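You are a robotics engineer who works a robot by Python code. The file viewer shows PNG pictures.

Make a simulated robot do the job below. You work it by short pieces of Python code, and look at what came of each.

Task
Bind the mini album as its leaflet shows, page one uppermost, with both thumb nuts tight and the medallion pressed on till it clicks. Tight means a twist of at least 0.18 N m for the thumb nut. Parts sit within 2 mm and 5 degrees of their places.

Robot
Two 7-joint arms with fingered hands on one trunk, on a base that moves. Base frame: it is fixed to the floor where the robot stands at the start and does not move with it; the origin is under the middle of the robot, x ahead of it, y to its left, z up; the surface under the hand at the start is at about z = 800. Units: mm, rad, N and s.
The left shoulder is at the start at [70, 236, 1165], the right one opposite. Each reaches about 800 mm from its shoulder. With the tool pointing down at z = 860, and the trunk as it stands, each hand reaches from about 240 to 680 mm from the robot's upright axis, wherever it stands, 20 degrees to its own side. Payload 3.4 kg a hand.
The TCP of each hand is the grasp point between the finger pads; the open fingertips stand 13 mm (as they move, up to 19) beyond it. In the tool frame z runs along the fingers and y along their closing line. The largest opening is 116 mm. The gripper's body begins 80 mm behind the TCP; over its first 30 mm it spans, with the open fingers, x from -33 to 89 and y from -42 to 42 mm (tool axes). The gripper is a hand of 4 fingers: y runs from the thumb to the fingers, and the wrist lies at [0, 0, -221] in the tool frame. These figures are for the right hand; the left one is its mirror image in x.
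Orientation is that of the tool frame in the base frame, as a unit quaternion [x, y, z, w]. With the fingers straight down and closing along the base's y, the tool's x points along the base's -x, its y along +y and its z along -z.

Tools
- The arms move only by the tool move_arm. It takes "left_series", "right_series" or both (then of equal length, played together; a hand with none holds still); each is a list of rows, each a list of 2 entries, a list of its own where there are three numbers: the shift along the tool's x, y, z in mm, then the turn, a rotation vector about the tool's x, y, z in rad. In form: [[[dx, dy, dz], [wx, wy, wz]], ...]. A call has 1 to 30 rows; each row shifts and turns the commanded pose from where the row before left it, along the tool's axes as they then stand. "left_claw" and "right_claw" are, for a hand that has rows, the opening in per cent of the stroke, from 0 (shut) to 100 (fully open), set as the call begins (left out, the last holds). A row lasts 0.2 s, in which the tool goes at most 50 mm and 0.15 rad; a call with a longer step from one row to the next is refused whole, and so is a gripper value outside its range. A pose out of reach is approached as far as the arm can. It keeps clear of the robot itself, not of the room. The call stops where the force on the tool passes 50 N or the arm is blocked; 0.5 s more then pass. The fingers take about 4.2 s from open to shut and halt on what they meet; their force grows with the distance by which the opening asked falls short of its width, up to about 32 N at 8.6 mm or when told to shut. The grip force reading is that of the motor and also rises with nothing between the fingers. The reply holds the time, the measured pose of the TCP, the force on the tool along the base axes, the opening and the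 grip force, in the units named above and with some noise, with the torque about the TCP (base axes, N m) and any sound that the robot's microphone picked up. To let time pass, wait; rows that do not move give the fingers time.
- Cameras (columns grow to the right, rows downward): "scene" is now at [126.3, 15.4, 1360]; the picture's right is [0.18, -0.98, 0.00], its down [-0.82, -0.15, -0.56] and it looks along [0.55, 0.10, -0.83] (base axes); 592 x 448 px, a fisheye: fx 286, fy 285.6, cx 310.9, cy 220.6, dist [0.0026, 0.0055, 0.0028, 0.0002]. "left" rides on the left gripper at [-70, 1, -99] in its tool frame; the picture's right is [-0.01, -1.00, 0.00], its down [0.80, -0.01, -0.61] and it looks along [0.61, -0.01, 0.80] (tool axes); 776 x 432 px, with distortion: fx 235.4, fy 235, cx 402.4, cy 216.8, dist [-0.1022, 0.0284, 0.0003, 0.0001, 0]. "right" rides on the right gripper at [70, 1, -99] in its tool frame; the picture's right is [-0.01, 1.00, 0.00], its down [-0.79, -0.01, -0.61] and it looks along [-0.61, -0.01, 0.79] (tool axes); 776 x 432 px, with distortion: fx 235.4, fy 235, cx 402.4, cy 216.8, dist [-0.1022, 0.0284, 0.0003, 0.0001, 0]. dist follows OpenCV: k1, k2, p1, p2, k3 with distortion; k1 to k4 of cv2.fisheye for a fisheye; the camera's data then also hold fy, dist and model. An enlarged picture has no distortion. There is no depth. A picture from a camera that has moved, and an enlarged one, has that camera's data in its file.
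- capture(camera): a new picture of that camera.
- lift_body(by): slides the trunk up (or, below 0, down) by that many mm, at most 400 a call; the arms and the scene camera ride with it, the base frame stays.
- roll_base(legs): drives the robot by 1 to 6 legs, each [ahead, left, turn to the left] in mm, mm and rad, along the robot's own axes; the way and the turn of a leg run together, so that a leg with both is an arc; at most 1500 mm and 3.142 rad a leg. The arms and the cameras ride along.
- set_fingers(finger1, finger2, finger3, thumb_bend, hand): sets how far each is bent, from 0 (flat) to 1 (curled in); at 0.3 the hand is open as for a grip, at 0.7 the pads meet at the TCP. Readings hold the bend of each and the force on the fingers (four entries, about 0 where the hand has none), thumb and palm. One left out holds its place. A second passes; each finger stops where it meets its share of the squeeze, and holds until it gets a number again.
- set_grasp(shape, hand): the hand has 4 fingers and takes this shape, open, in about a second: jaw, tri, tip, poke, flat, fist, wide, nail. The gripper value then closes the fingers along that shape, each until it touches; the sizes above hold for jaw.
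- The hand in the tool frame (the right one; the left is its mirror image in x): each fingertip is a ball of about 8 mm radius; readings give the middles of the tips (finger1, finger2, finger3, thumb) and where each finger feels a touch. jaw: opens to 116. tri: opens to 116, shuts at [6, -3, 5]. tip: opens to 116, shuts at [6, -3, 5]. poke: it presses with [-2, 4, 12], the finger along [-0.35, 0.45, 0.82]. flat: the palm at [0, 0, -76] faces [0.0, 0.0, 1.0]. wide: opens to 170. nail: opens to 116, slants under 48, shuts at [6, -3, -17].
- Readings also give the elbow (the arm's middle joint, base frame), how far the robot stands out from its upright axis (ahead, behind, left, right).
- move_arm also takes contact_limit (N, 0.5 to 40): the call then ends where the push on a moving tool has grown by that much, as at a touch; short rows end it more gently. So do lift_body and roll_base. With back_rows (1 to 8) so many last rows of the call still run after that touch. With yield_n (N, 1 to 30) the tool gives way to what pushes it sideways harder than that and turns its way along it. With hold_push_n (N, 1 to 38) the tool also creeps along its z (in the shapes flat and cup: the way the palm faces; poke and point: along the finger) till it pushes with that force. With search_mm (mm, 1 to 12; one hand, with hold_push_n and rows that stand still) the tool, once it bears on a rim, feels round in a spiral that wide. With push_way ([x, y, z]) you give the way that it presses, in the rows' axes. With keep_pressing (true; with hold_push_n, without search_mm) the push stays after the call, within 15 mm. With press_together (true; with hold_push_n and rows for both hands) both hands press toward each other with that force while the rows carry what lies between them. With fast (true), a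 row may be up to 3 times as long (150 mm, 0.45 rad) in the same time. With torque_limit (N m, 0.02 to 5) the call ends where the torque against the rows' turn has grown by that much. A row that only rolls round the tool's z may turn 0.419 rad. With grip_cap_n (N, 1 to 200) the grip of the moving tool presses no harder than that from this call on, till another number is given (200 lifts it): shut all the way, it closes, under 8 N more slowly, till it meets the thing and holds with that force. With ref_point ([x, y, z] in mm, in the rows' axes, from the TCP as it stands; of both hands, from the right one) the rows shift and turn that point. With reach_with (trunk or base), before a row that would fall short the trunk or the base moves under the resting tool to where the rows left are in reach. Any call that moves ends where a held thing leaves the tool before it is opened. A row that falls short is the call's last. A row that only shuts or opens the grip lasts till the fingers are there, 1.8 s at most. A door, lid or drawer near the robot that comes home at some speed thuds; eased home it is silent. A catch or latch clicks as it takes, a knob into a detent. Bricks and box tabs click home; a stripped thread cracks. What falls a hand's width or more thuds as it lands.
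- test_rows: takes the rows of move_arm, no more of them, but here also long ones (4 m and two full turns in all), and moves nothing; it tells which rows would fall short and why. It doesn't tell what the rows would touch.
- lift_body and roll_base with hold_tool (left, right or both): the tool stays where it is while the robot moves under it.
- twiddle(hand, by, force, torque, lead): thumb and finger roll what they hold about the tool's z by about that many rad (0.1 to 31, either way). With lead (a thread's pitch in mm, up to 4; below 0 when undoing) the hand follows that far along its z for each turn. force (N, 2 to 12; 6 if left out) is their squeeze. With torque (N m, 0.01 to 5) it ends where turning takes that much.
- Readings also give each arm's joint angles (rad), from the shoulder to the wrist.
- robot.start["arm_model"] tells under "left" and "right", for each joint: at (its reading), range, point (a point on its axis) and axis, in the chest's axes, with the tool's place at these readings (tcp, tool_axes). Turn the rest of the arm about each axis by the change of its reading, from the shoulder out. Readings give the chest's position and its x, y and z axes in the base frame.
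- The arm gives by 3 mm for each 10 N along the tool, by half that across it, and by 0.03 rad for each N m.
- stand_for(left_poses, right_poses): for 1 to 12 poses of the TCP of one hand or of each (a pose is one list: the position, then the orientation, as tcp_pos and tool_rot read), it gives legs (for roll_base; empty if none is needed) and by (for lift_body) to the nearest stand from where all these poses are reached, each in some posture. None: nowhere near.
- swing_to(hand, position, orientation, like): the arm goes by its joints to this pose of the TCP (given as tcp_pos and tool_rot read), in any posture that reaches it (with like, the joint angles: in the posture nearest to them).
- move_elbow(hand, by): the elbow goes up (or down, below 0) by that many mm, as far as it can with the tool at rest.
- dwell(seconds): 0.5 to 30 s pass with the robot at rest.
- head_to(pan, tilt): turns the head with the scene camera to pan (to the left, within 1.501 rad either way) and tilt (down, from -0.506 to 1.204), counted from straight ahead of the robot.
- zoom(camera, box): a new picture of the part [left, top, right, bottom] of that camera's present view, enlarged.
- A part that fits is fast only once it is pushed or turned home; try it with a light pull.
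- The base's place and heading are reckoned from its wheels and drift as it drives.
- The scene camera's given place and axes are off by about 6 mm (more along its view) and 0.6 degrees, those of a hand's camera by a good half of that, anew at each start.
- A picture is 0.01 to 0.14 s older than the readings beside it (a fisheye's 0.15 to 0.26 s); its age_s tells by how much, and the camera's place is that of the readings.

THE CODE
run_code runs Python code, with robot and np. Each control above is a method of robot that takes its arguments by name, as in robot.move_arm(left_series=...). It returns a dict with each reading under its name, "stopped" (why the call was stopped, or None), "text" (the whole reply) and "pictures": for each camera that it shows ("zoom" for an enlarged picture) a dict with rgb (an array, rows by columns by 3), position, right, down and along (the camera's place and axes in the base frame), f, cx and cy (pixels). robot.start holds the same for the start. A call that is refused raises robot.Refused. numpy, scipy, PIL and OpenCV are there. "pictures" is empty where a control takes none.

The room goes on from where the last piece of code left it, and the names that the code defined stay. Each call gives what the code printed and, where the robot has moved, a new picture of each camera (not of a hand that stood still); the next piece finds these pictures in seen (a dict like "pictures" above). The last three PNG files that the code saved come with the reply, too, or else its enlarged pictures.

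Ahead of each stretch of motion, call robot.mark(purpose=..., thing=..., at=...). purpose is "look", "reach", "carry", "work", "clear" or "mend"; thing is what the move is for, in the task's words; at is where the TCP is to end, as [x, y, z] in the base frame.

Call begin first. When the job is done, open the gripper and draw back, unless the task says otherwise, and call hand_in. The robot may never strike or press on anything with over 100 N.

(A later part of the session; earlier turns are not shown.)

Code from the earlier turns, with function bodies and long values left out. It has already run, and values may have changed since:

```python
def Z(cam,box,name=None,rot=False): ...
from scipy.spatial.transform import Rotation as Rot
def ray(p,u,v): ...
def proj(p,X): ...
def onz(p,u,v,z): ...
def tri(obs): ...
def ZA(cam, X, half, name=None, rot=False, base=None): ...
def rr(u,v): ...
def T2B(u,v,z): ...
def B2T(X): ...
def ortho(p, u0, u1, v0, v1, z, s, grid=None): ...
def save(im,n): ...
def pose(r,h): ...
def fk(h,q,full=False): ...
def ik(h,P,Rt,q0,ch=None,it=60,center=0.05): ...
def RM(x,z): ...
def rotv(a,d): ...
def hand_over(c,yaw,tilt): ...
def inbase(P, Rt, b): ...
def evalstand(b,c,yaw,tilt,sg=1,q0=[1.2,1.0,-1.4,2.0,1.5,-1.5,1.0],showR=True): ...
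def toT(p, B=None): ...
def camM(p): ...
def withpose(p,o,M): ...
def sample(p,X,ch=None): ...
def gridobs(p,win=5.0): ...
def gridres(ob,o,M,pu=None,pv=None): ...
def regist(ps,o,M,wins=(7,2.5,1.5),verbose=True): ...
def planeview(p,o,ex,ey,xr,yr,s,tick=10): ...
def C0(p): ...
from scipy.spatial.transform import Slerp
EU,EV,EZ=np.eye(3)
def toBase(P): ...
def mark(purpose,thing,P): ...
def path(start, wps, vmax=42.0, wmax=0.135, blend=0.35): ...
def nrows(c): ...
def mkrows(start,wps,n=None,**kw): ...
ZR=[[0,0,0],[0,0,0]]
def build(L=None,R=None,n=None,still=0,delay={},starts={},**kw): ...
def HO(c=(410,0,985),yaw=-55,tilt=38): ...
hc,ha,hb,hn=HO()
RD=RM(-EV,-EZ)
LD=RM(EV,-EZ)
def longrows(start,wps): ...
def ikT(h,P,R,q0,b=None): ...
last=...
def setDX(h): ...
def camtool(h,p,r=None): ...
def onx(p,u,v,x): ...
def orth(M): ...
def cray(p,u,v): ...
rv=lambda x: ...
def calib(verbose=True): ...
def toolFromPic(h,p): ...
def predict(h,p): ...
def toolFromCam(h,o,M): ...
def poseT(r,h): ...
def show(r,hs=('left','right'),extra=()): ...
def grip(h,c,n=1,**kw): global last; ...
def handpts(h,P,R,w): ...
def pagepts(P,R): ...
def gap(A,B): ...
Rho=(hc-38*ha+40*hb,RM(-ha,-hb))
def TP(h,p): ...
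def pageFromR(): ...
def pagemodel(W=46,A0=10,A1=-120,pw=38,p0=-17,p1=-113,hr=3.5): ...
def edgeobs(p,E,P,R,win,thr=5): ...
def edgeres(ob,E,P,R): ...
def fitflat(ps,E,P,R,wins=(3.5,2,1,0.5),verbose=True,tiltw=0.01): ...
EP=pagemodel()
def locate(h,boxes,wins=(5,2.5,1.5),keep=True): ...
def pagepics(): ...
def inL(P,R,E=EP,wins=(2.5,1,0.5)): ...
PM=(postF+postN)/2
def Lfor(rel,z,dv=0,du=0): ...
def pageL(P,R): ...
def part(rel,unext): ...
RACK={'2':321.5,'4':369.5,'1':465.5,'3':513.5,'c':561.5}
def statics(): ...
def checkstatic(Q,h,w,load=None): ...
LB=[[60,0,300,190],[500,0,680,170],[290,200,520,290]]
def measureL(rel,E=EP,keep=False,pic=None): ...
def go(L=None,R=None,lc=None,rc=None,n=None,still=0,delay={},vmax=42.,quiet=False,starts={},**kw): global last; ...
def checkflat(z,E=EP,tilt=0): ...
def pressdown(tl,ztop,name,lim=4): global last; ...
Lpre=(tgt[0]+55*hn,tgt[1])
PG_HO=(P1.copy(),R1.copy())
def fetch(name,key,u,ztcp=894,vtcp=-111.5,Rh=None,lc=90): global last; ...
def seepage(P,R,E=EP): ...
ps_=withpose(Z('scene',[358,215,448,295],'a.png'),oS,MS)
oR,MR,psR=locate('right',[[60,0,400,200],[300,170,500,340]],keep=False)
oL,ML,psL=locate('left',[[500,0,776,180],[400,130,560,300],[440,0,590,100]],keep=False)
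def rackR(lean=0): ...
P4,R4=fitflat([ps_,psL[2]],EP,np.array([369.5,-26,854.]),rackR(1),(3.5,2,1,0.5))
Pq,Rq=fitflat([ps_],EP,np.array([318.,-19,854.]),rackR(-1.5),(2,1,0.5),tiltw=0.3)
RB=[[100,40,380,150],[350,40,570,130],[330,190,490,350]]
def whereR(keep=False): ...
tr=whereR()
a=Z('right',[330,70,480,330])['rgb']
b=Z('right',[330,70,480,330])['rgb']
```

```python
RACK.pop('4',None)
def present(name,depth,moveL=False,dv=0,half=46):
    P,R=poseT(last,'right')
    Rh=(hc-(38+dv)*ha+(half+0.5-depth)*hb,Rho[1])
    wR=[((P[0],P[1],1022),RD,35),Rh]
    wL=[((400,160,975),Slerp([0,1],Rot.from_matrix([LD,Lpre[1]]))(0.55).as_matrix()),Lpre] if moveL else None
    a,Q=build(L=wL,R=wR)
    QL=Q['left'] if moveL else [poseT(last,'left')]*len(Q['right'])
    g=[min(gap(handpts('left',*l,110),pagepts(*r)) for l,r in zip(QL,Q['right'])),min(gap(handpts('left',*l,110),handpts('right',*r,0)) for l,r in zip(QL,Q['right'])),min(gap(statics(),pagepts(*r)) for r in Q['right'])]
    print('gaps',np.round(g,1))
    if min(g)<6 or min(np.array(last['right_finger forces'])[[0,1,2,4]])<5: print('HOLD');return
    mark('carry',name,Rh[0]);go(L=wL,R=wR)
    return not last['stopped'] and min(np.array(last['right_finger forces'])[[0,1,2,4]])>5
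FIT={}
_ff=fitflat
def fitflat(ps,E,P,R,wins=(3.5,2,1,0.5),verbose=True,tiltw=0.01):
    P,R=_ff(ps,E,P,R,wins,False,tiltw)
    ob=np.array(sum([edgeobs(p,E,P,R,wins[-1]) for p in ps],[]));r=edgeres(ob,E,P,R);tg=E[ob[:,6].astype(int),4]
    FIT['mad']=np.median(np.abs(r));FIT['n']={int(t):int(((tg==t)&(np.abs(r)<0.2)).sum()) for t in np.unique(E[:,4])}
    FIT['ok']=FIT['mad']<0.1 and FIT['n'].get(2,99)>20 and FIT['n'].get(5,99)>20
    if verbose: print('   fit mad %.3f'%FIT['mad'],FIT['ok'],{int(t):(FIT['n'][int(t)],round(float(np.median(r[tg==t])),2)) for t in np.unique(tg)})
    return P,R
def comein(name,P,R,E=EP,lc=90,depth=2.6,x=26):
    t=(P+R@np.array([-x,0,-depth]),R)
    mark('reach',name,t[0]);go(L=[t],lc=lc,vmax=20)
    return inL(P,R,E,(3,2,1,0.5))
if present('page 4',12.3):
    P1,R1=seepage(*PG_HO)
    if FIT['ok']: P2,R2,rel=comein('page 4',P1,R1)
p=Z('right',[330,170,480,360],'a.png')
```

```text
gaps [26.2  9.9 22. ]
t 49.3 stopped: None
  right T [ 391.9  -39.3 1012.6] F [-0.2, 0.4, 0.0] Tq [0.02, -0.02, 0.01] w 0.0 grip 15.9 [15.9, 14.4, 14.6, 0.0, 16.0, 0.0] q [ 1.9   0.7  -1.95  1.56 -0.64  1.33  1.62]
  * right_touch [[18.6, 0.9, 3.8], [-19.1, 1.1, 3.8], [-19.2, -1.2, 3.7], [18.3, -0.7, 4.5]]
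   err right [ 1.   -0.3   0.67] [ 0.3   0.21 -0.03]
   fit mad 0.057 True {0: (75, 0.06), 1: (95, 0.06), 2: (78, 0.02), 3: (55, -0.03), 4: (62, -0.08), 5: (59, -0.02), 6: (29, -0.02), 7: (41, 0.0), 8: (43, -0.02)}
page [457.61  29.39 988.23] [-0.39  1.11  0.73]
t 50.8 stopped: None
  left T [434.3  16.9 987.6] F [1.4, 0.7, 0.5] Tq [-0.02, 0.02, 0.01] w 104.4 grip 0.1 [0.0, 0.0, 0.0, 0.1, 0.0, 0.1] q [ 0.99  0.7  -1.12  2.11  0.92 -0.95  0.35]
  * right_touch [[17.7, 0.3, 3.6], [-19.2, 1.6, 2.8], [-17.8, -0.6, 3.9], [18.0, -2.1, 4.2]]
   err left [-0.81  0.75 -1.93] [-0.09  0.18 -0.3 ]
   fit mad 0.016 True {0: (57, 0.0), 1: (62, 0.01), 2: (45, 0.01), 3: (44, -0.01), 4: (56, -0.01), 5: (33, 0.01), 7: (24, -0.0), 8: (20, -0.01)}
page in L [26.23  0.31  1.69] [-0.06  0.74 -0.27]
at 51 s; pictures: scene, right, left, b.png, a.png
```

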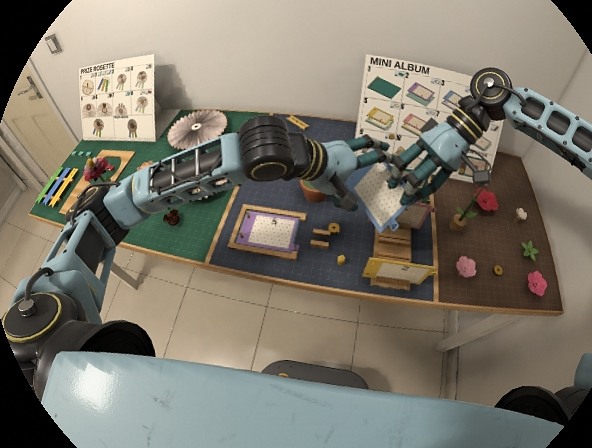

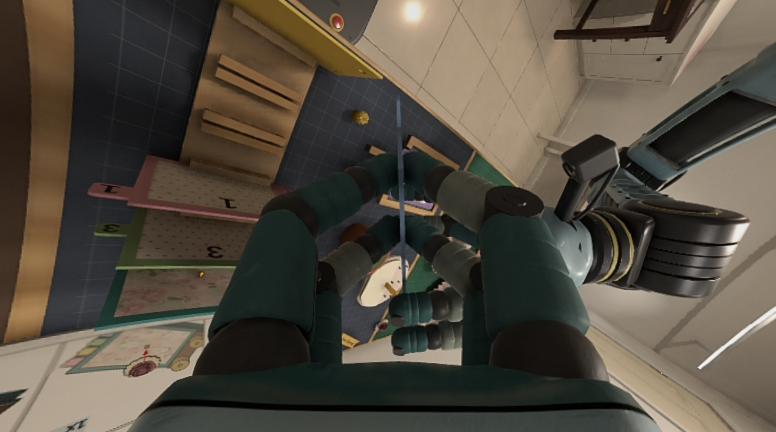

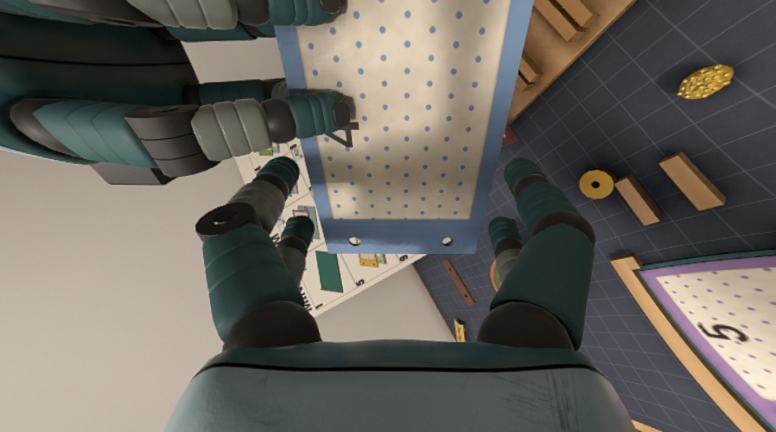

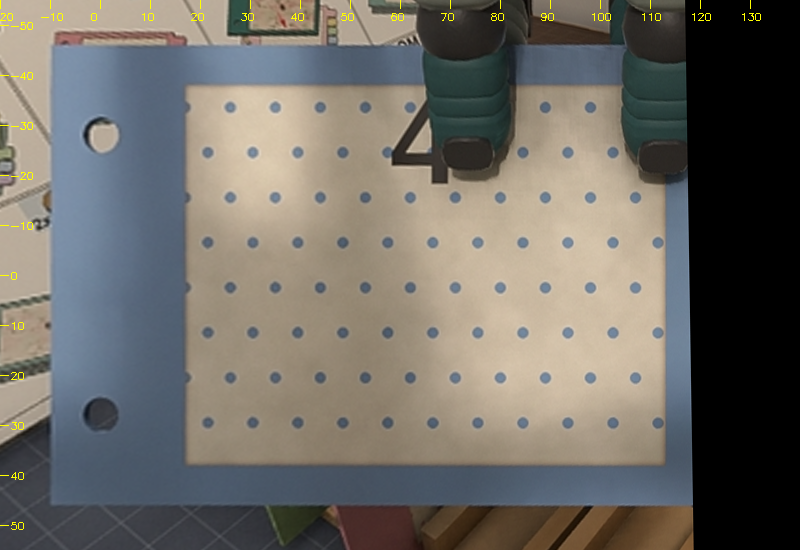

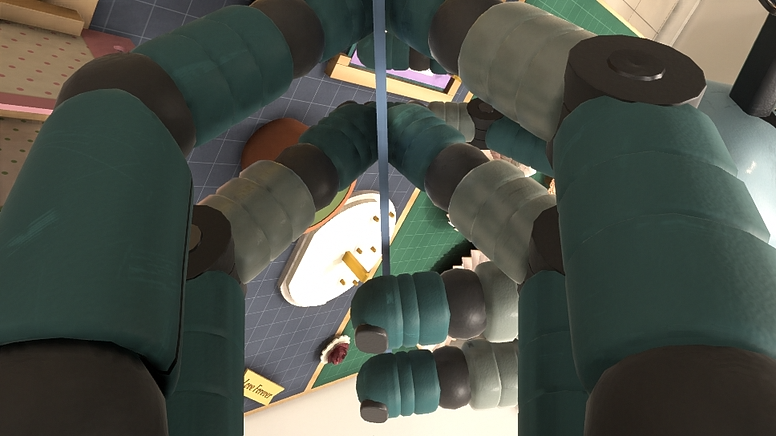

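```python
def ff(h): return np.array(last[h+'_finger forces'])[[0,1,2,4]]
def part(rel,unext,zh=834,zr=925):
    PR,RR=poseT(last,'right');PL,RL=poseT(last,'left')
    wR=[(PR+34*hb,RR,18),((unext,-112,1010),RD),((unext,-111.5,zr),RD,35)] if unext else [(PR+34*hb,RR,18)]
    t=Lfor(rel,zh)
    wL=[(PL-10*hb+[0,6,0],RL,10),(t[0]+[0,-25,50],t[1]),(*t,18)]
    return wL,wR
def takeover(name,P,R,E=EP):
    grip('left',0,grip_cap_n=10)
    if ff('left').min()<4: print('HOLD');return
    mark('clear',name,poseT(last,'right')[0]+34*hb)
    grip('right',11)
    P,R,rel=inL(P,R,E)
    if ff('left').min()<4 or not FIT['ok']: print('HOLD');return
    return rel
def tojig(name,rel,wL,wR):
    a,Q=build(L=wL,R=wR,delay={'left':2})
    g=[min(gap(handpts('right',*r,12),pageL(*l)) for l,r in list(zip(Q['left'],Q['right']))[4:]),min(gap(handpts('right',*r,12),handpts('left',*l,90)) for l,r in list(zip(Q['left'],Q['right']))[2:]),checkstatic(Q,'left',90,pageL),checkstatic(Q,'right',12)]
    print('gaps',np.round(g,1),len(a['left_series']))
    if min(g)<4: print('HOLD');return
    mark('carry',name,wL[-1][0]);go(L=wL,R=wR,delay={'left':2});return not last['stopped']
rel=takeover('page 4',P2,R2)
if rel and tojig('page 4',rel,*part(rel,513.5)):
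    tl,pgp,rel=measureL(rel,pic='a.png')
```

```text
t 52.2 stopped: None
  left T [434.3  16.5 987.7] F [0.6, 0.3, 1.0] Tq [-0.01, 0.02, 0.03] w 87.2 grip 10.6 [9.5, 9.3, 9.5, 0.1, 8.4, 0.0] q [ 0.99  0.7  -1.12  2.11  0.92 -0.95  0.36]
  * left_mean force [0.38, -0.36, -0.22]
  * left_touch [[-18.9, 44.1, 4.7], [19.5, 44.7, 2.7], [19.5, -47.2, 2.0], [-19.2, -47.6, 3.4]]
  * right_mean force [-0.34, 0.0, 0.01]
  * right_touch [[17.8, -0.2, 3.8], [-19.0, 1.3, 4.2], [-18.3, -0.7, 4.1], [18.0, -1.7, 4.2]]
   left_fingertips [[-18.8, 50.9, 4.6], [19.0, 50.2, 4.7], [19.3, -52.4, 4.7], [-19.2, -51.7, 4.8]]
t 53.2 stopped: None
  right T [ 392.3  -38.4 1013.6] F [0.8, 0.2, -0.5] Tq [0.0, 0.0, 0.01] w 14.5 grip 0.1 [0.1, 0.1, 0.0, 0.1, 0.1, 0.0] q [ 1.9   0.7  -1.95  1.56 -0.64  1.33  1.62]
  * left_mean force [0.09, -0.03, 0.12]
  * left_touch [[-19.3, 44.8, 3.1], [19.4, 45.4, 4.3], [19.2, -46.1, 2.5], [-19.5, -47.1, 3.3]]
  * right_mean force [0.04, 0.24, -0.16]
   right_fingertips [[18.9, 15.4, 5.3], [-18.5, 13.6, 3.8], [-18.3, -14.7, 4.0], [18.5, -14.3, 3.5]]
   fit mad 0.017 True {0: (42, 0.01), 1: (54, 0.01), 2: (45, 0.01), 3: (45, -0.0), 4: (55, -0.01), 5: (33, 0.0), 7: (24, 0.01), 8: (20, -0.03)}
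page in L [26.46 -0.44  0.88] [ 0.07  0.54 -0.26]
gaps [18.8  6.6 25.5  8.3] 18
t 57.3 stopped: None
  left T [396.3 246.5 836.5] F [-0.3, 0.3, -0.2] Tq [0.04, 0.0, -0.01] w 87.2 grip 10.2 [9.5, 9.0, 9.8, 0.0, 9.1, 0.1] q [ 0.94  0.87 -1.15  1.87  1.18 -1.6   0.91]
  right T [ 513.4 -112.5  922.6] F [0.4, -0.6, 0.7] Tq [0.0, 0.01, 0.0] w 12.3 grip 0.0 [0.1, 0.0, 0.0, 0.1, 0.0, 0.0] q [ 1.83  0.45 -2.04  1.28 -1.24  1.3   0.73]
  * left_touch [[-18.9, 45.4, 3.3], [19.3, 44.9, 3.1], [19.2, -46.0, 1.5], [-18.9, -47.5, 3.2]]
   err left [ 0.53 -0.04  1.35] [0.14 0.08 0.2 ]
   err right [-0.1  -1.04 -2.41] [-0.03  0.14  0.1 ]
   grid n 65 mad 0.011 o [395.01 176.65 938.14]
   tool vs predicted [-0.82  0.11  0.12] [ 0.04 -0.05 -0.  ]
   fit mad 0.020 True {0: (54, 0.02), 1: (58, 0.01), 2: (45, 0.04), 3: (55, -0.01), 4: (55, -0.01), 5: (36, -0.01), 7: (24, -0.0), 8: (24, 0.01)}
page in L [26.44 -0.45  0.81] [ 0.03  0.62 -0.27] tool [395.5  246.62 836.59]
holes - posts: far [-0.45  0.15  8.9 ] near [-0.35 -0.04  8.6 ] rot [ 0.26 -0.01  0.21]
at 57 s; pictures: scene, right, left, a.png
```

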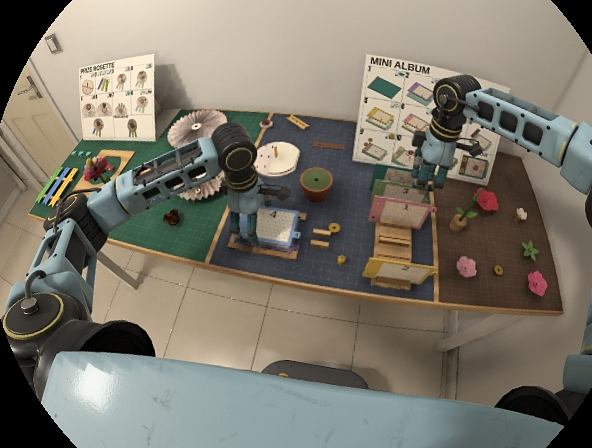

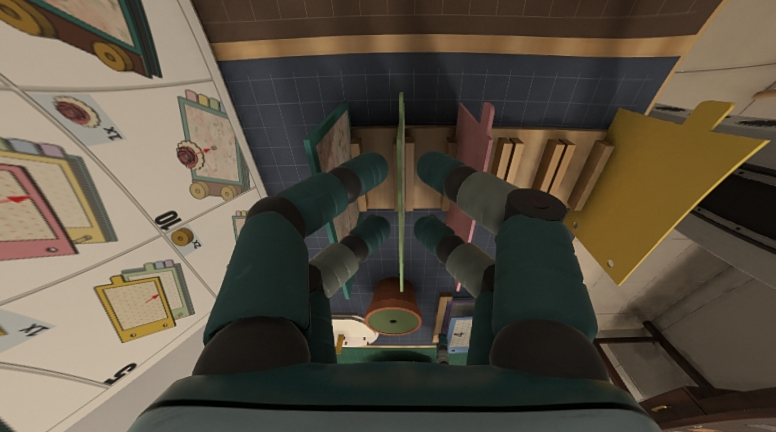

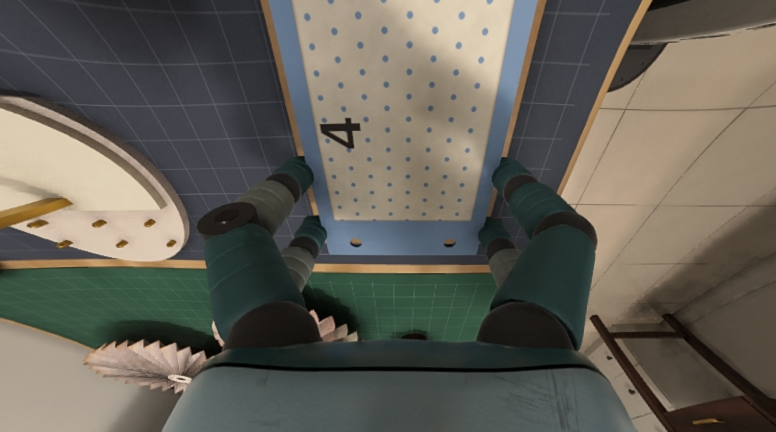

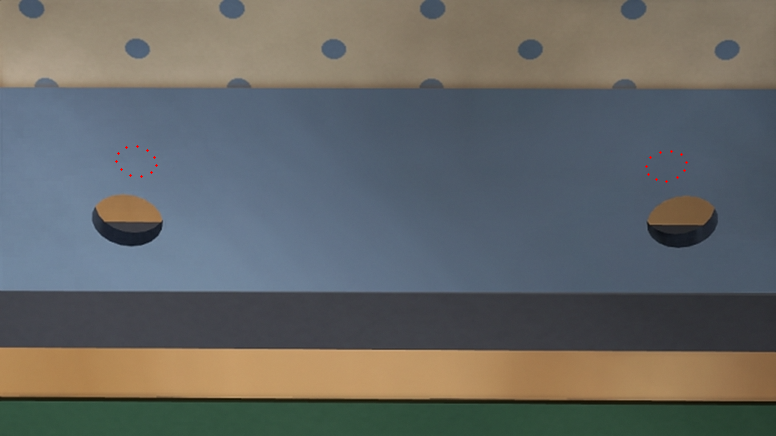

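```python
def lower(name,tl,rel,E=EP,ztcp=822.6,dv=-0.4):
    t=Lfor(rel,ztcp-rel[0][2],dv=dv);mark('carry',name,t[0])
    go(L=[t],starts={'left':tl},n=max(2,int((tl[0][2]-ztcp)/3)+1),contact_limit=3)
    return measureL(rel,E,pic='a.png')
tl,pgp,rel=lower('page 4',tl,rel)
```

```text
t 58.7 stopped: None
  left T [395.3 245.2 824.4] F [-0.2, -0.2, 0.2] Tq [0.02, 0.0, 0.0] w 87.1 grip 9.2 [9.6, 9.0, 9.4, 0.1, 9.1, 0.0] q [ 0.92  0.86 -1.16  1.85  1.16 -1.57  0.89]
  * left_touch [[-19.0, 44.3, 2.5], [18.7, 45.4, 3.5], [18.7, -46.8, 1.2], [-18.4, -46.3, 3.5]]
   err left [-0.54 -0.98  1.52] [-0.25 -0.03 -0.26]
   grid n 66 mad 0.009 o [394.84 176.57 926.24]
   tool vs predicted [ 0.79  0.42 -0.35] [-0.01 -0.07  0.02]
   fit mad 0.017 True {0: (56, 0.01), 1: (58, 0.02), 2: (45, 0.0), 3: (55, -0.01), 4: (55, -0.01), 5: (37, 0.0), 7: (19, 0.03), 8: (17, 0.02)}
page in L [26.46 -0.46  0.66] [-0.15  0.81 -0.27] tool [396.05 245.6  824.06]
holes - posts: far [ 0.31 -1.07 -3.6 ] near [ 0.41 -0.83 -4.16] rot [-0.07 -0.28 -0.24]
at 59 s; pictures: scene, left, a.png
```

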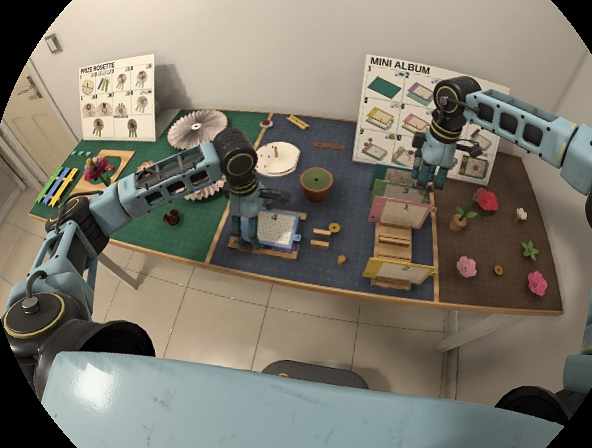

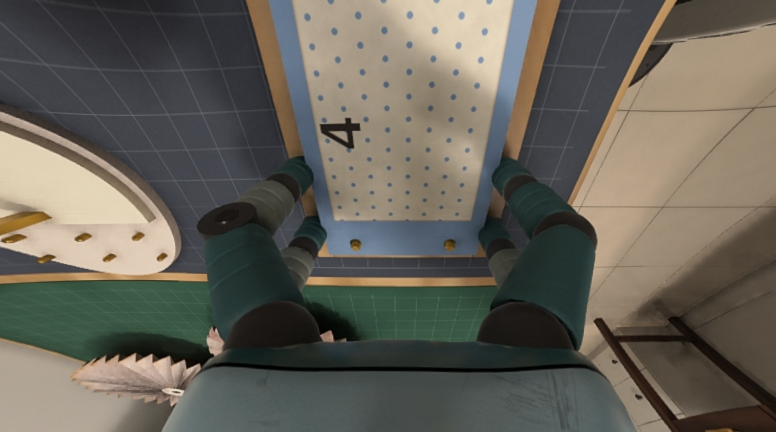

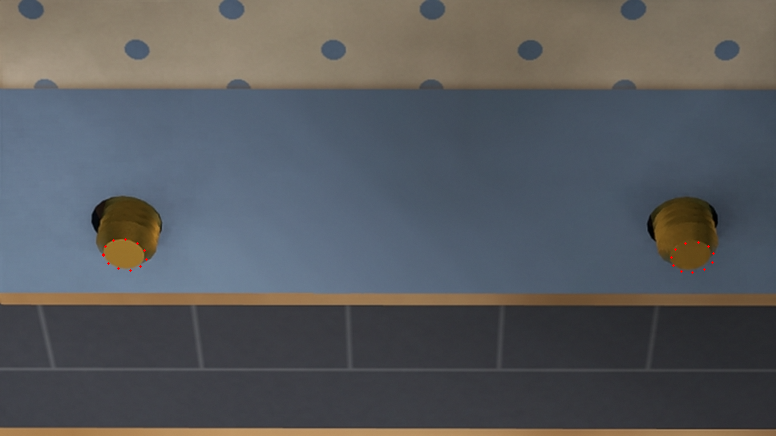

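```python
def checklies(zflat,E=EP,L=120):
    o,M,ps=locate('left',LB,keep=False,wins=(4,2,1.2))
    pp=[withpose(p,o,M) for p in pagepics()];best=None
    for dz in (0,3,6,9,12,15):
        P,R=fitflat(pp,E,np.array([PM[0],PM[1],zflat+dz]),rotv(EU,np.degrees(dz/L))@LD,(2.5,1,0.5),verbose=False)
        sc=sum(FIT['n'].values())
        if best is None or sc>best[0]: best=(sc,P,R,FIT['ok'])
    sc,P,R,ok=best
    print('lies at',P-[PM[0],PM[1],0],np.degrees(Rot.from_matrix(R@LD.T).as_rotvec()),sc,ok);save(pp[1]['rgb'],'a.png')
    return toolFromCam('left',o,M),P,R
mark('clear','page 4',tl[0])
grip('left',90)
tl,P,R=checklies(807)
```

```text
t 59.7 stopped: None
  left T [395.3 245.3 824.3] F [0.1, 0.1, -0.8] Tq [0.0, 0.04, -0.04] w 105.3 grip 0.0 [0.0, 0.1, 0.0, 0.0, 0.0, 0.0] q [ 0.92  0.86 -1.16  1.85  1.16 -1.57  0.89]
  * left_mean force [-0.08, 0.01, -0.08]
  * right_mean force [-0.07, 0.13, 0.23]
   left_fingertips [[-18.9, 61.1, 5.0], [19.3, 61.1, 5.2], [19.0, -61.0, 5.7], [-19.4, -60.5, 5.1]]
   grid n 66 mad 0.010 o [394.77 176.74 925.84]
   tool vs predicted [ 0.72  0.49 -0.65] [-0.01 -0.08  0.02]
lies at [  0.04   0.03 807.01] [0.   0.02 0.4 ] 402 True
at 60 s; pictures: scene, left, a.png
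```

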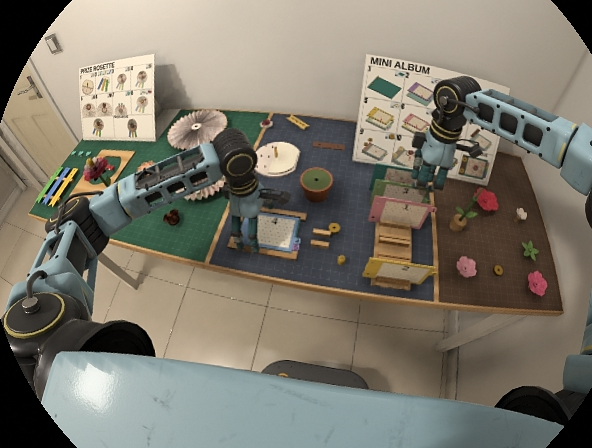

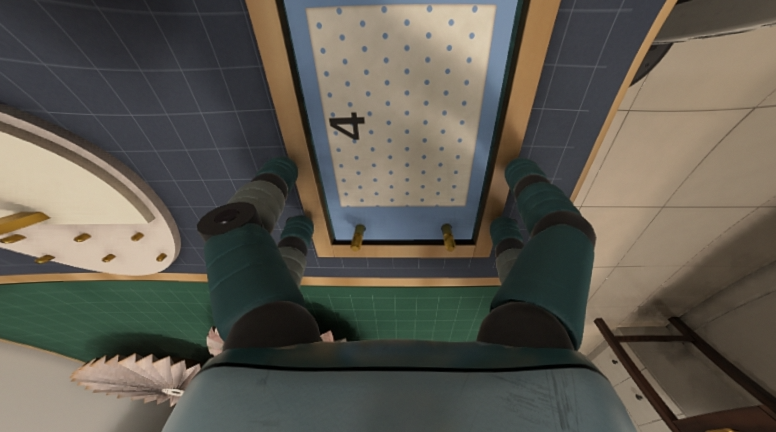

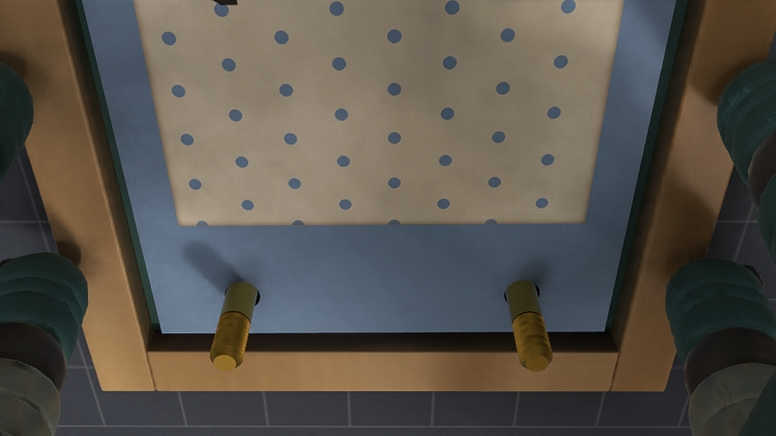

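```python
def pick(name,key,u,ztcp=890,vtcp=-111.5,ztop=900,lc=90):
    tr=whereR()
    mark('reach',name,(u,vtcp,ztcp))
    up=(np.array([tl[0][0],tl[0][1]-5,865.]),LD)
    go(L=[up],R=[((u,vtcp,ztcp),RD)],lc=lc,vmax=14,starts={'left':tl,'right':tr})
    if last['stopped']: return
    grip('right',0,grip_cap_n=16)
    if ff('right').min()<5: print('HOLD');return
    tr=whereR();RACK.pop(key,None)
    mark('carry',name,Rho[0])
    go(R=[(tr[0]+[0,0,20],tr[1])],starts={'right':tr},n=6,contact_limit=4)
    if last['stopped'] or ff('right').min()<5: print('HOLD');return
    return ztop-tr[0][2],vtcp-tr[0][1]
r_=pick('page 3','3',513.5,891)
if r_ and present('page 3',r_[0],True,r_[1]):
    P1,R1=seepage(*PG_HO)
    if FIT['ok']: P2,R2,rel=comein('page 3',P1,R1,depth=3.2)
p=Z('right',[330,170,480,360],'a.png')
```

```text
grid n 164 mad 0.026 o [ 512.09 -180.1  1018.56]
   tool vs predicted [-0.5  -0.2  -0.14] [-0.   -0.07 -0.06]
R [ 513.04 -112.93  922.46] [-0.02  0.03  0.02]
t 61.3 stopped: None
  left T [397.1 241.3 865.5] F [0.1, -0.2, -0.3] Tq [0.03, -0.01, 0.04] w 105.3 grip 0.1 [0.0, 0.1, 0.0, 0.1, 0.1, 0.0] q [ 0.98  0.85 -1.12  1.89  1.21 -1.67  0.93]
  right T [ 514.8 -110.8  891.7] F [-0.5, 0.2, 0.3] Tq [0.0, 0.01, 0.0] w 12.3 grip 0.0 [0.0, 0.1, 0.1, 0.0, 0.0, 0.0] q [ 1.77  0.44 -2.06  1.25 -1.26  1.25  0.73]
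   err left [1.05 0.52 0.47] [0.01 0.14 0.11]
   err right [1.35 0.68 0.72] [-0.    0.01  0.01]
t 62.8 stopped: None
  right T [ 515.  -110.5  891.2] F [0.4, -0.3, 0.8] Tq [-0.01, -0.01, 0.04] w 0.0 grip 15.6 [14.9, 14.4, 13.0, 0.0, 16.3, 0.0] q [ 1.77  0.44 -2.06  1.25 -1.26  1.25  0.72]
  * left_mean force [0.01, -0.06, 0.08]
  * right_mean force [-0.1, -0.27, 0.15]
  * right_touch [[19.3, 2.2, 4.1], [-18.5, 1.5, 4.0], [-19.1, 0.7, 4.5], [17.4, 0.0, 4.1]]
   right_fingertips [[19.8, 6.9, 3.8], [-19.2, 6.4, 4.0], [-18.6, -5.9, 4.3], [17.6, -4.5, 3.6]]
   grid n 110 mad 0.020 o [ 513.55 -178.6   987.67]
   tool vs predicted [-0.57 -0.92  0.37] [ 0.    0.   -0.02]
R [ 514.39 -111.45  891.56] [-0.03  0.04  0.09]
t 64.4 stopped: None
  right T [ 514.  -110.5  911.6] F [0.3, 0.4, 0.2] Tq [0.0, 0.0, 0.0] w 0.0 grip 16.3 [15.5, 14.2, 13.7, 0.0, 15.9, 0.0] q [ 1.8   0.44 -2.04  1.26 -1.25  1.29  0.73]
  * right_touch [[19.2, 1.8, 4.2], [-19.4, 0.9, 4.2], [-19.3, -0.3, 4.3], [17.3, 0.5, 3.9]]
   err right [-0.35  0.95  0.04] [ 0.08 -0.04 -0.12]
gaps [42.3 10.2 19.4]
t 67.7 stopped: None
  left T [ 408.8   53.6 1018.9] F [0.8, -0.1, -0.5] Tq [-0.03, -0.02, 0.01] w 105.3 grip 0.1 [0.1, 0.0, 0.1, 0.0, 0.0, 0.0] q [ 0.97  0.84 -0.99  2.26  1.05 -1.01  0.34]
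  right T [ 392.3  -41.9 1013.6] F [-0.3, 0.1, -0.4] Tq [0.02, -0.03, 0.0] w 0.0 grip 15.9 [15.5, 13.9, 13.7, 0.1, 15.6, 0.0] q [ 1.89  0.71 -1.92  1.56 -0.66  1.35  1.63]
  * right_touch [[19.2, 2.3, 4.7], [-19.3, 0.4, 4.5], [-18.9, -1.3, 4.3], [17.7, 0.7, 4.5]]
   err left [ 0.47  0.3  -2.24] [ 0.24 -0.17  0.38]
   err right [-0.06 -0.91 -1.37] [-0.33  0.02  0.11]
   fit mad 0.061 True {0: (67, 0.11), 1: (93, 0.05), 2: (70, 0.01), 3: (54, -0.05), 4: (59, -0.09), 5: (51, -0.05), 6: (31, -0.05), 7: (41, -0.01), 8: (42, -0.01)}
page [456.4   29.84 986.17] [0.01 0.4  0.29]
t 69.3 stopped: None
  left T [434.1  17.7 990.5] F [0.2, -0.3, -0.1] Tq [0.01, -0.02, 0.01] w 105.3 grip 0.1 [0.0, 0.0, 0.0, 0.0, 0.0, 0.0] q [ 0.97  0.69 -1.08  2.11  0.95 -0.97  0.33]
  * right_touch [[18.7, 2.2, 4.8], [-19.1, 0.6, 4.1], [-18.7, -1.0, 4.1], [18.4, 0.1, 3.4]]
   err left [0.57 0.51 2.3 ] [-0.02  0.22 -0.3 ]
   fit mad 0.024 True {0: (52, 0.02), 1: (68, 0.02), 2: (43, 0.01), 3: (48, -0.02), 4: (55, -0.02), 5: (33, 0.01), 7: (24, 0.0), 8: (19, -0.0)}
page in L [25.43 -1.45  4.56] [0.16 0.01 0.06]
at 69 s; pictures: scene, right, left, b.png, a.png
```

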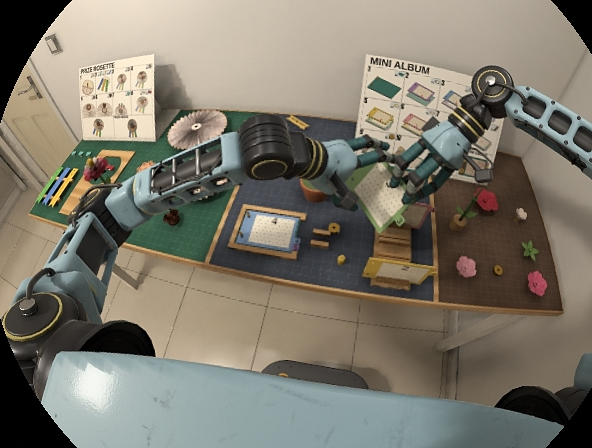

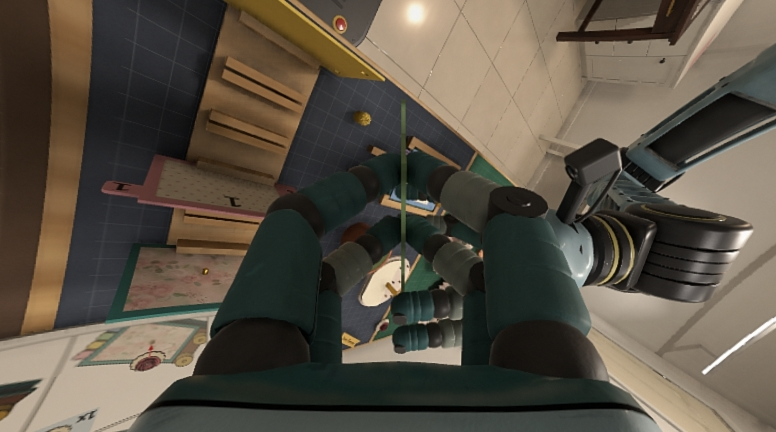

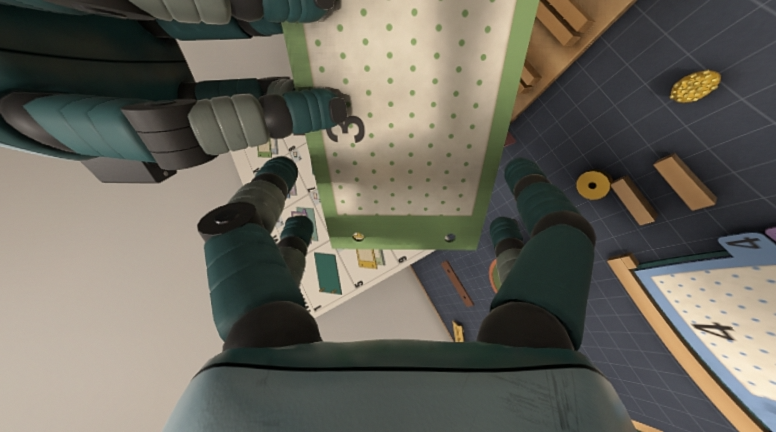

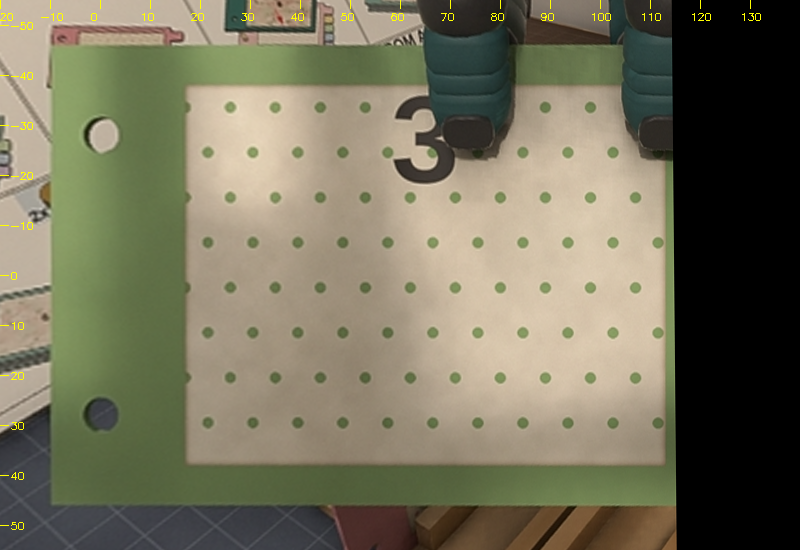

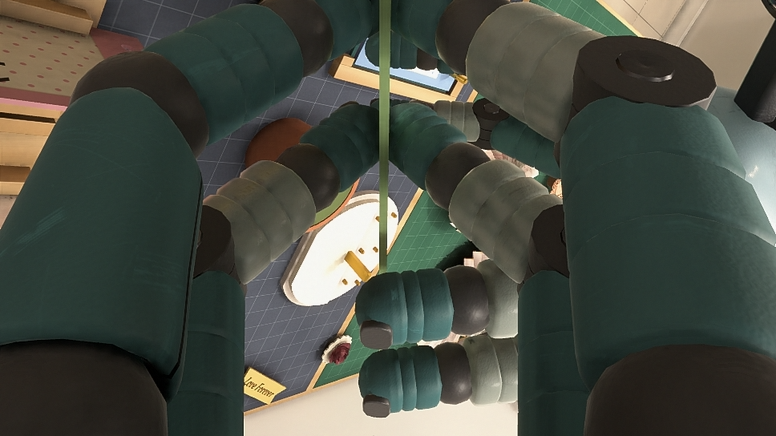

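```python
def takeover(name,P,R,rel,E=EP,depth=2.8):
    global last
    d=np.array([0,rel[0][1],rel[0][2]-depth])
    rows=([[d.tolist(),[0,0,0]]] if np.abs(d).max()>1.0 else [])+[ZR]
    last=robot.move_arm(left_series=rows,left_claw=0,grip_cap_n=10);show(last,['left'])
    if ff('left').min()<4: print('HOLD');return
    mark('clear',name,poseT(last,'right')[0]+34*hb)
    grip('right',11)
    P,R,rel=inL(P,R,E,(3,2,1,0.5))
    if ff('left').min()<4 or not FIT['ok']: print('HOLD');return
    return rel
rel=takeover('page 3',P2,R2,rel)
if rel and tojig('page 3',rel,*part(rel,320.3)):
    tl,pgp,rel=measureL(rel,pic='a.png')
```

```text
t 70.2 stopped: None
  left T [433.   16.9 988.6] F [0.7, -0.3, -0.5] Tq [0.0, 0.04, 0.01] w 89.3 grip 9.7 [1.9, 1.9, 2.0, 0.0, 1.6, 0.1] q [ 0.97  0.69 -1.09  2.11  0.94 -0.97  0.33]
  * left_touch [[-18.7, 45.9, 4.1], [19.1, 46.0, 3.6], [18.8, -46.6, 3.1], [-18.9, -46.8, 3.9]]
  * right_touch [[19.1, 2.6, 4.2], [-18.4, 1.4, 3.3], [-19.9, -1.1, 4.3], [17.8, -0.1, 3.3]]
HOLD
at 70 s; pictures: scene, left
```

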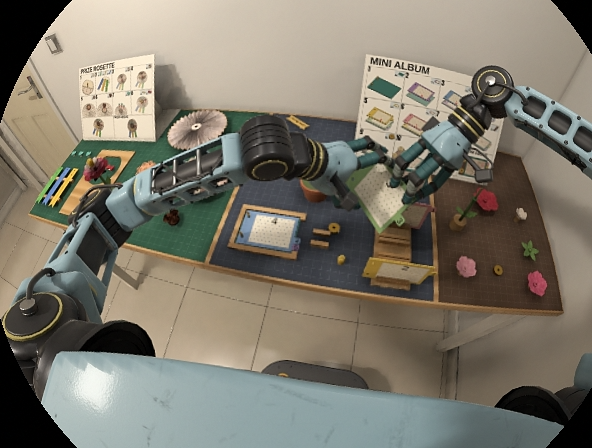

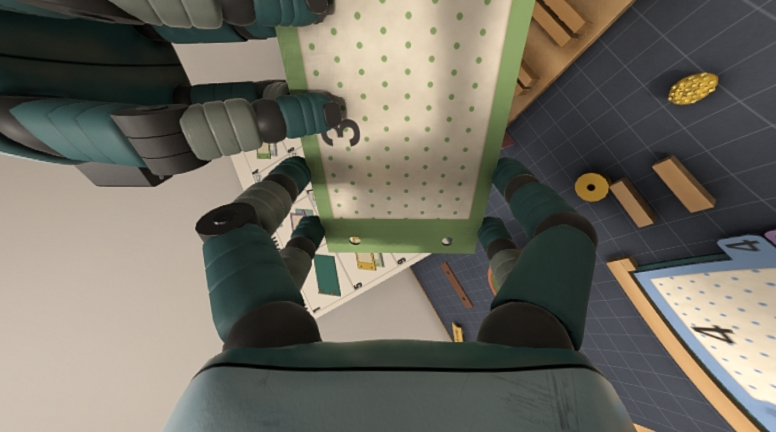

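```python
def letgoR(name,P,R,E=EP):
    global last
    if ff('left').min()<6: last=robot.dwell(seconds=0.5);print(ff('left'))
    if ff('left').min()<4: print('HOLD');return
    mark('clear',name,poseT(last,'right')[0]+34*hb)
    grip('right',11)
    P,R,rel=inL(P,R,E,(3,2,1,0.5))
    if ff('left').min()<4 or not FIT['ok']: print('HOLD');return
    return rel
def takeover(name,P,R,rel,E=EP,depth=2.8):
    global last
    d=np.array([0,rel[0][1],rel[0][2]-depth])
    rows=[[d.tolist(),[0,0,0]]]+[ZR]*4 if np.abs(d).max()>1.0 else [ZR]
    last=robot.move_arm(left_series=rows,left_claw=0,grip_cap_n=10);show(last,['left'])
    return letgoR(name,P,R,E)
rel=letgoR('page 3',P2,R2)
if rel and tojig('page 3',rel,*part(rel,320.3)):
    tl,pgp,rel=measureL(rel,pic='a.png')
```

```text
[8.8 8.8 8.9 8.8]
t 71.7 stopped: None
  right T [ 392.2  -42.2 1013.7] F [0.0, 1.1, 1.0] Tq [0.0, -0.01, -0.01] w 13.6 grip 0.1 [0.0, 0.1, 0.0, 0.0, 0.1, 0.1] q [ 1.89  0.71 -1.92  1.56 -0.66  1.35  1.63]
  * left_mean force [-0.14, 0.12, 0.12]
  * left_touch [[-18.7, 45.7, 3.3], [19.5, 45.6, 4.4], [19.0, -45.7, 4.1], [-19.0, -45.0, 4.3]]
  * right_mean force [-0.12, -0.07, 0.11]
   right_fingertips [[19.3, 15.1, 4.9], [-19.0, 15.7, 3.4], [-18.3, -14.7, 4.8], [18.3, -14.9, 5.2]]
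   fit mad 0.024 True {0: (43, 0.02), 1: (54, 0.02), 2: (45, 0.02), 3: (44, -0.02), 4: (55, -0.02), 5: (33, 0.0), 7: (22, 0.0), 8: (20, -0.02)}
page in L [26.54  0.48  2.89] [0.29 0.13 0.01]
gaps [15.9  9.1 28.   7.6] 18
t 75.8 stopped: None
  left T [395.1 246.1 836.2] F [-0.1, -0.1, 0.2] Tq [0.04, -0.01, -0.02] w 88.8 grip 10.0 [8.9, 8.6, 8.8, 0.0, 8.7, 0.0] q [ 0.92  0.86 -1.13  1.87  1.16 -1.61  0.91]
  right T [ 319.3 -110.5  925.7] F [0.9, 0.3, -0.4] Tq [0.02, 0.02, 0.01] w 13.5 grip 0.1 [0.1, 0.1, 0.0, 0.1, 0.0, 0.0] q [ 2.    0.86 -2.08  2.22 -1.45  1.26  1.28]
  * left_touch [[-19.8, 45.9, 4.1], [19.7, 45.3, 4.2], [19.7, -46.2, 4.4], [-19.6, -45.9, 3.6]]
   err left [ 0.16 -0.4  -0.78] [0.06 0.1  0.05]
   err right [-1.01  0.98  0.69] [ 0.15 -0.07 -0.05]
   grid n 71 mad 0.008 o [394.79 175.11 937.08]
   tool vs predicted [ 0.3  -0.62 -0.38] [-0.08 -0.05  0.03]
   fit mad 0.025 True {0: (54, 0.02), 1: (56, 0.02), 2: (45, 0.03), 3: (56, -0.02), 4: (55, -0.01), 5: (35, -0.0), 7: (24, -0.01), 8: (22, -0.0)}
page in L [26.5   0.52  2.84] [0.28 0.2  0.  ] tool [395.44 245.45 835.79]
holes - posts: far [ 0.41 -1.02  6.14] near [ 0.51 -1.09  5.9 ] rot [0.06 0.05 0.08]
at 76 s; pictures: scene, right, left, a.png
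```

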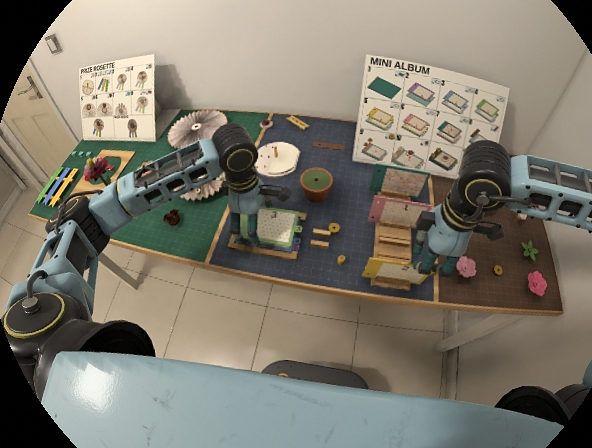

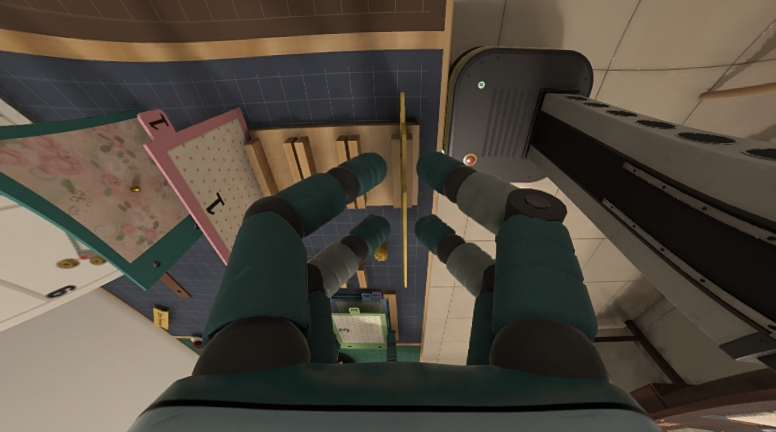

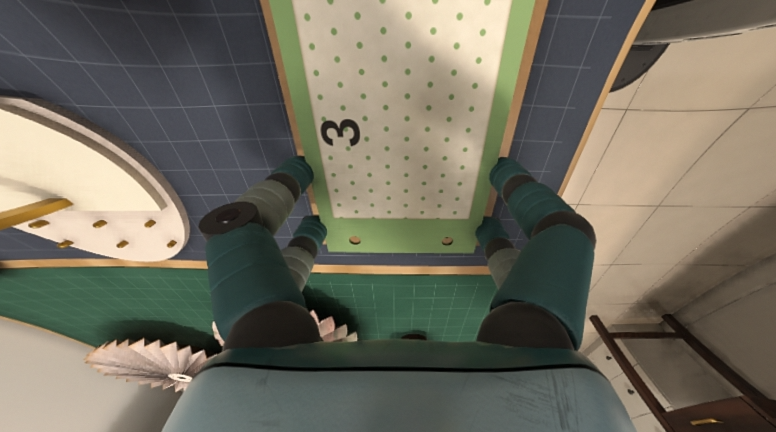

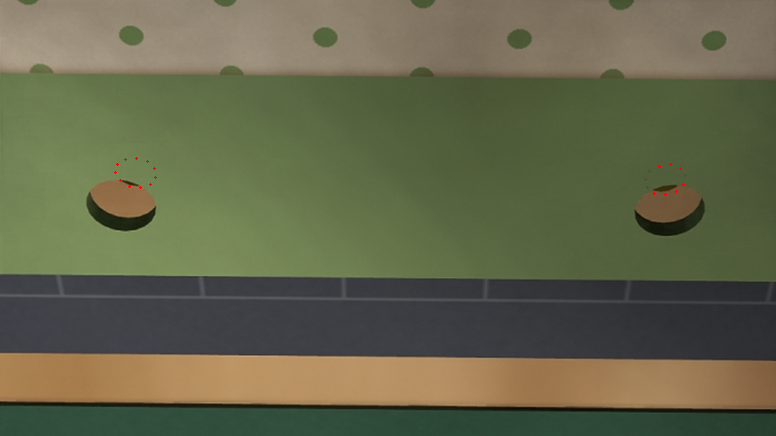

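```python
def lower(name,tl,rel,E=EP,ztcp=822.6,dv=-0.3,th=2):
    t=Lfor(rel,ztcp-rel[0][2],dv=dv);mark('carry',name,t[0])
    z1=max(827.5+th,tl[0][2]-rel[0][2]-2.5);t1=Lfor(rel,z1,dv=dv)
    go(L=[t1,t],starts={'left':tl},n=max(3,int((tl[0][2]-ztcp)/3)+1),contact_limit=3)
    return measureL(rel,E,pic='b.png')
def engaged(pgp): return pgp[0][2]<824.2 and np.abs(pgp[0][:2]-PM[:2]).max()<1.3 and np.degrees(Rot.from_matrix(pgp[1]@LD.T).magnitude())<2
tl,pgp,rel=lower('page 3',tl,rel)
if engaged(pgp) and pgp[0][1]-PM[1]<0.2:
    mark('clear','page 3',tl[0]);grip('left',90);tl,P,R=checklies(809)
```

```text
t 77.2 stopped: None
  left T [393.3 246.5 822.3] F [-0.3, 0.6, -0.1] Tq [0.03, 0.01, -0.01] w 88.7 grip 10.4 [8.9, 8.9, 8.8, 0.0, 8.7, 0.1] q [ 0.9   0.86 -1.14  1.86  1.13 -1.58  0.9 ]
  * left_touch [[-18.9, 45.9, 3.7], [18.6, 46.0, 3.6], [18.8, -45.7, 4.2], [-19.9, -46.5, 4.0]]
   err left [-1.6   0.29 -0.44] [0.2  0.05 0.15]
   grid n 59 mad 0.008 o [393.3  175.87 924.33]
   tool vs predicted [ 0.74 -0.23  0.83] [-0.11 -0.06 -0.08]
   fit mad 0.027 True {0: (54, 0.02), 1: (54, 0.03), 2: (45, 0.01), 3: (56, -0.03), 4: (55, -0.02), 5: (35, -0.01), 7: (18, -0.0), 8: (12, 0.03)}
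page in L [26.5   0.56  2.75] [0.28 0.33 0.04] tool [394.07 246.26 823.08]
holes - posts: far [-0.9  -0.23 -6.43] near [-0.8  -0.25 -6.73] rot [ 0.22 -0.01  0.03]
t 78.2 stopped: None
  left T [393.4 246.3 822. ] F [0.3, -0.7, 0.8] Tq [-0.04, 0.03, -0.01] w 105.6 grip 0.0 [0.0, 0.0, 0.0, 0.0, 0.0, 0.1] q [ 0.9   0.86 -1.14  1.86  1.13 -1.58  0.9 ]
  * left_mean force [0.29, -0.03, -0.06]
  * right_mean force [0.1, -0.18, 0.03]
   left_fingertips [[-18.7, 59.6, 4.7], [18.1, 59.8, 4.8], [19.0, -59.5, 4.7], [-19.0, -61.3, 4.4]]
   grid n 60 mad 0.007 o [393.32 175.76 924.01]
   tool vs predicted [ 0.68 -0.22  0.71] [-0.11 -0.06 -0.08]
lies at [ -0.62  -0.22 808.99] [ 0.01 -0.02  0.07] 382 True
at 78 s; pictures: scene, left, b.png, a.png
```

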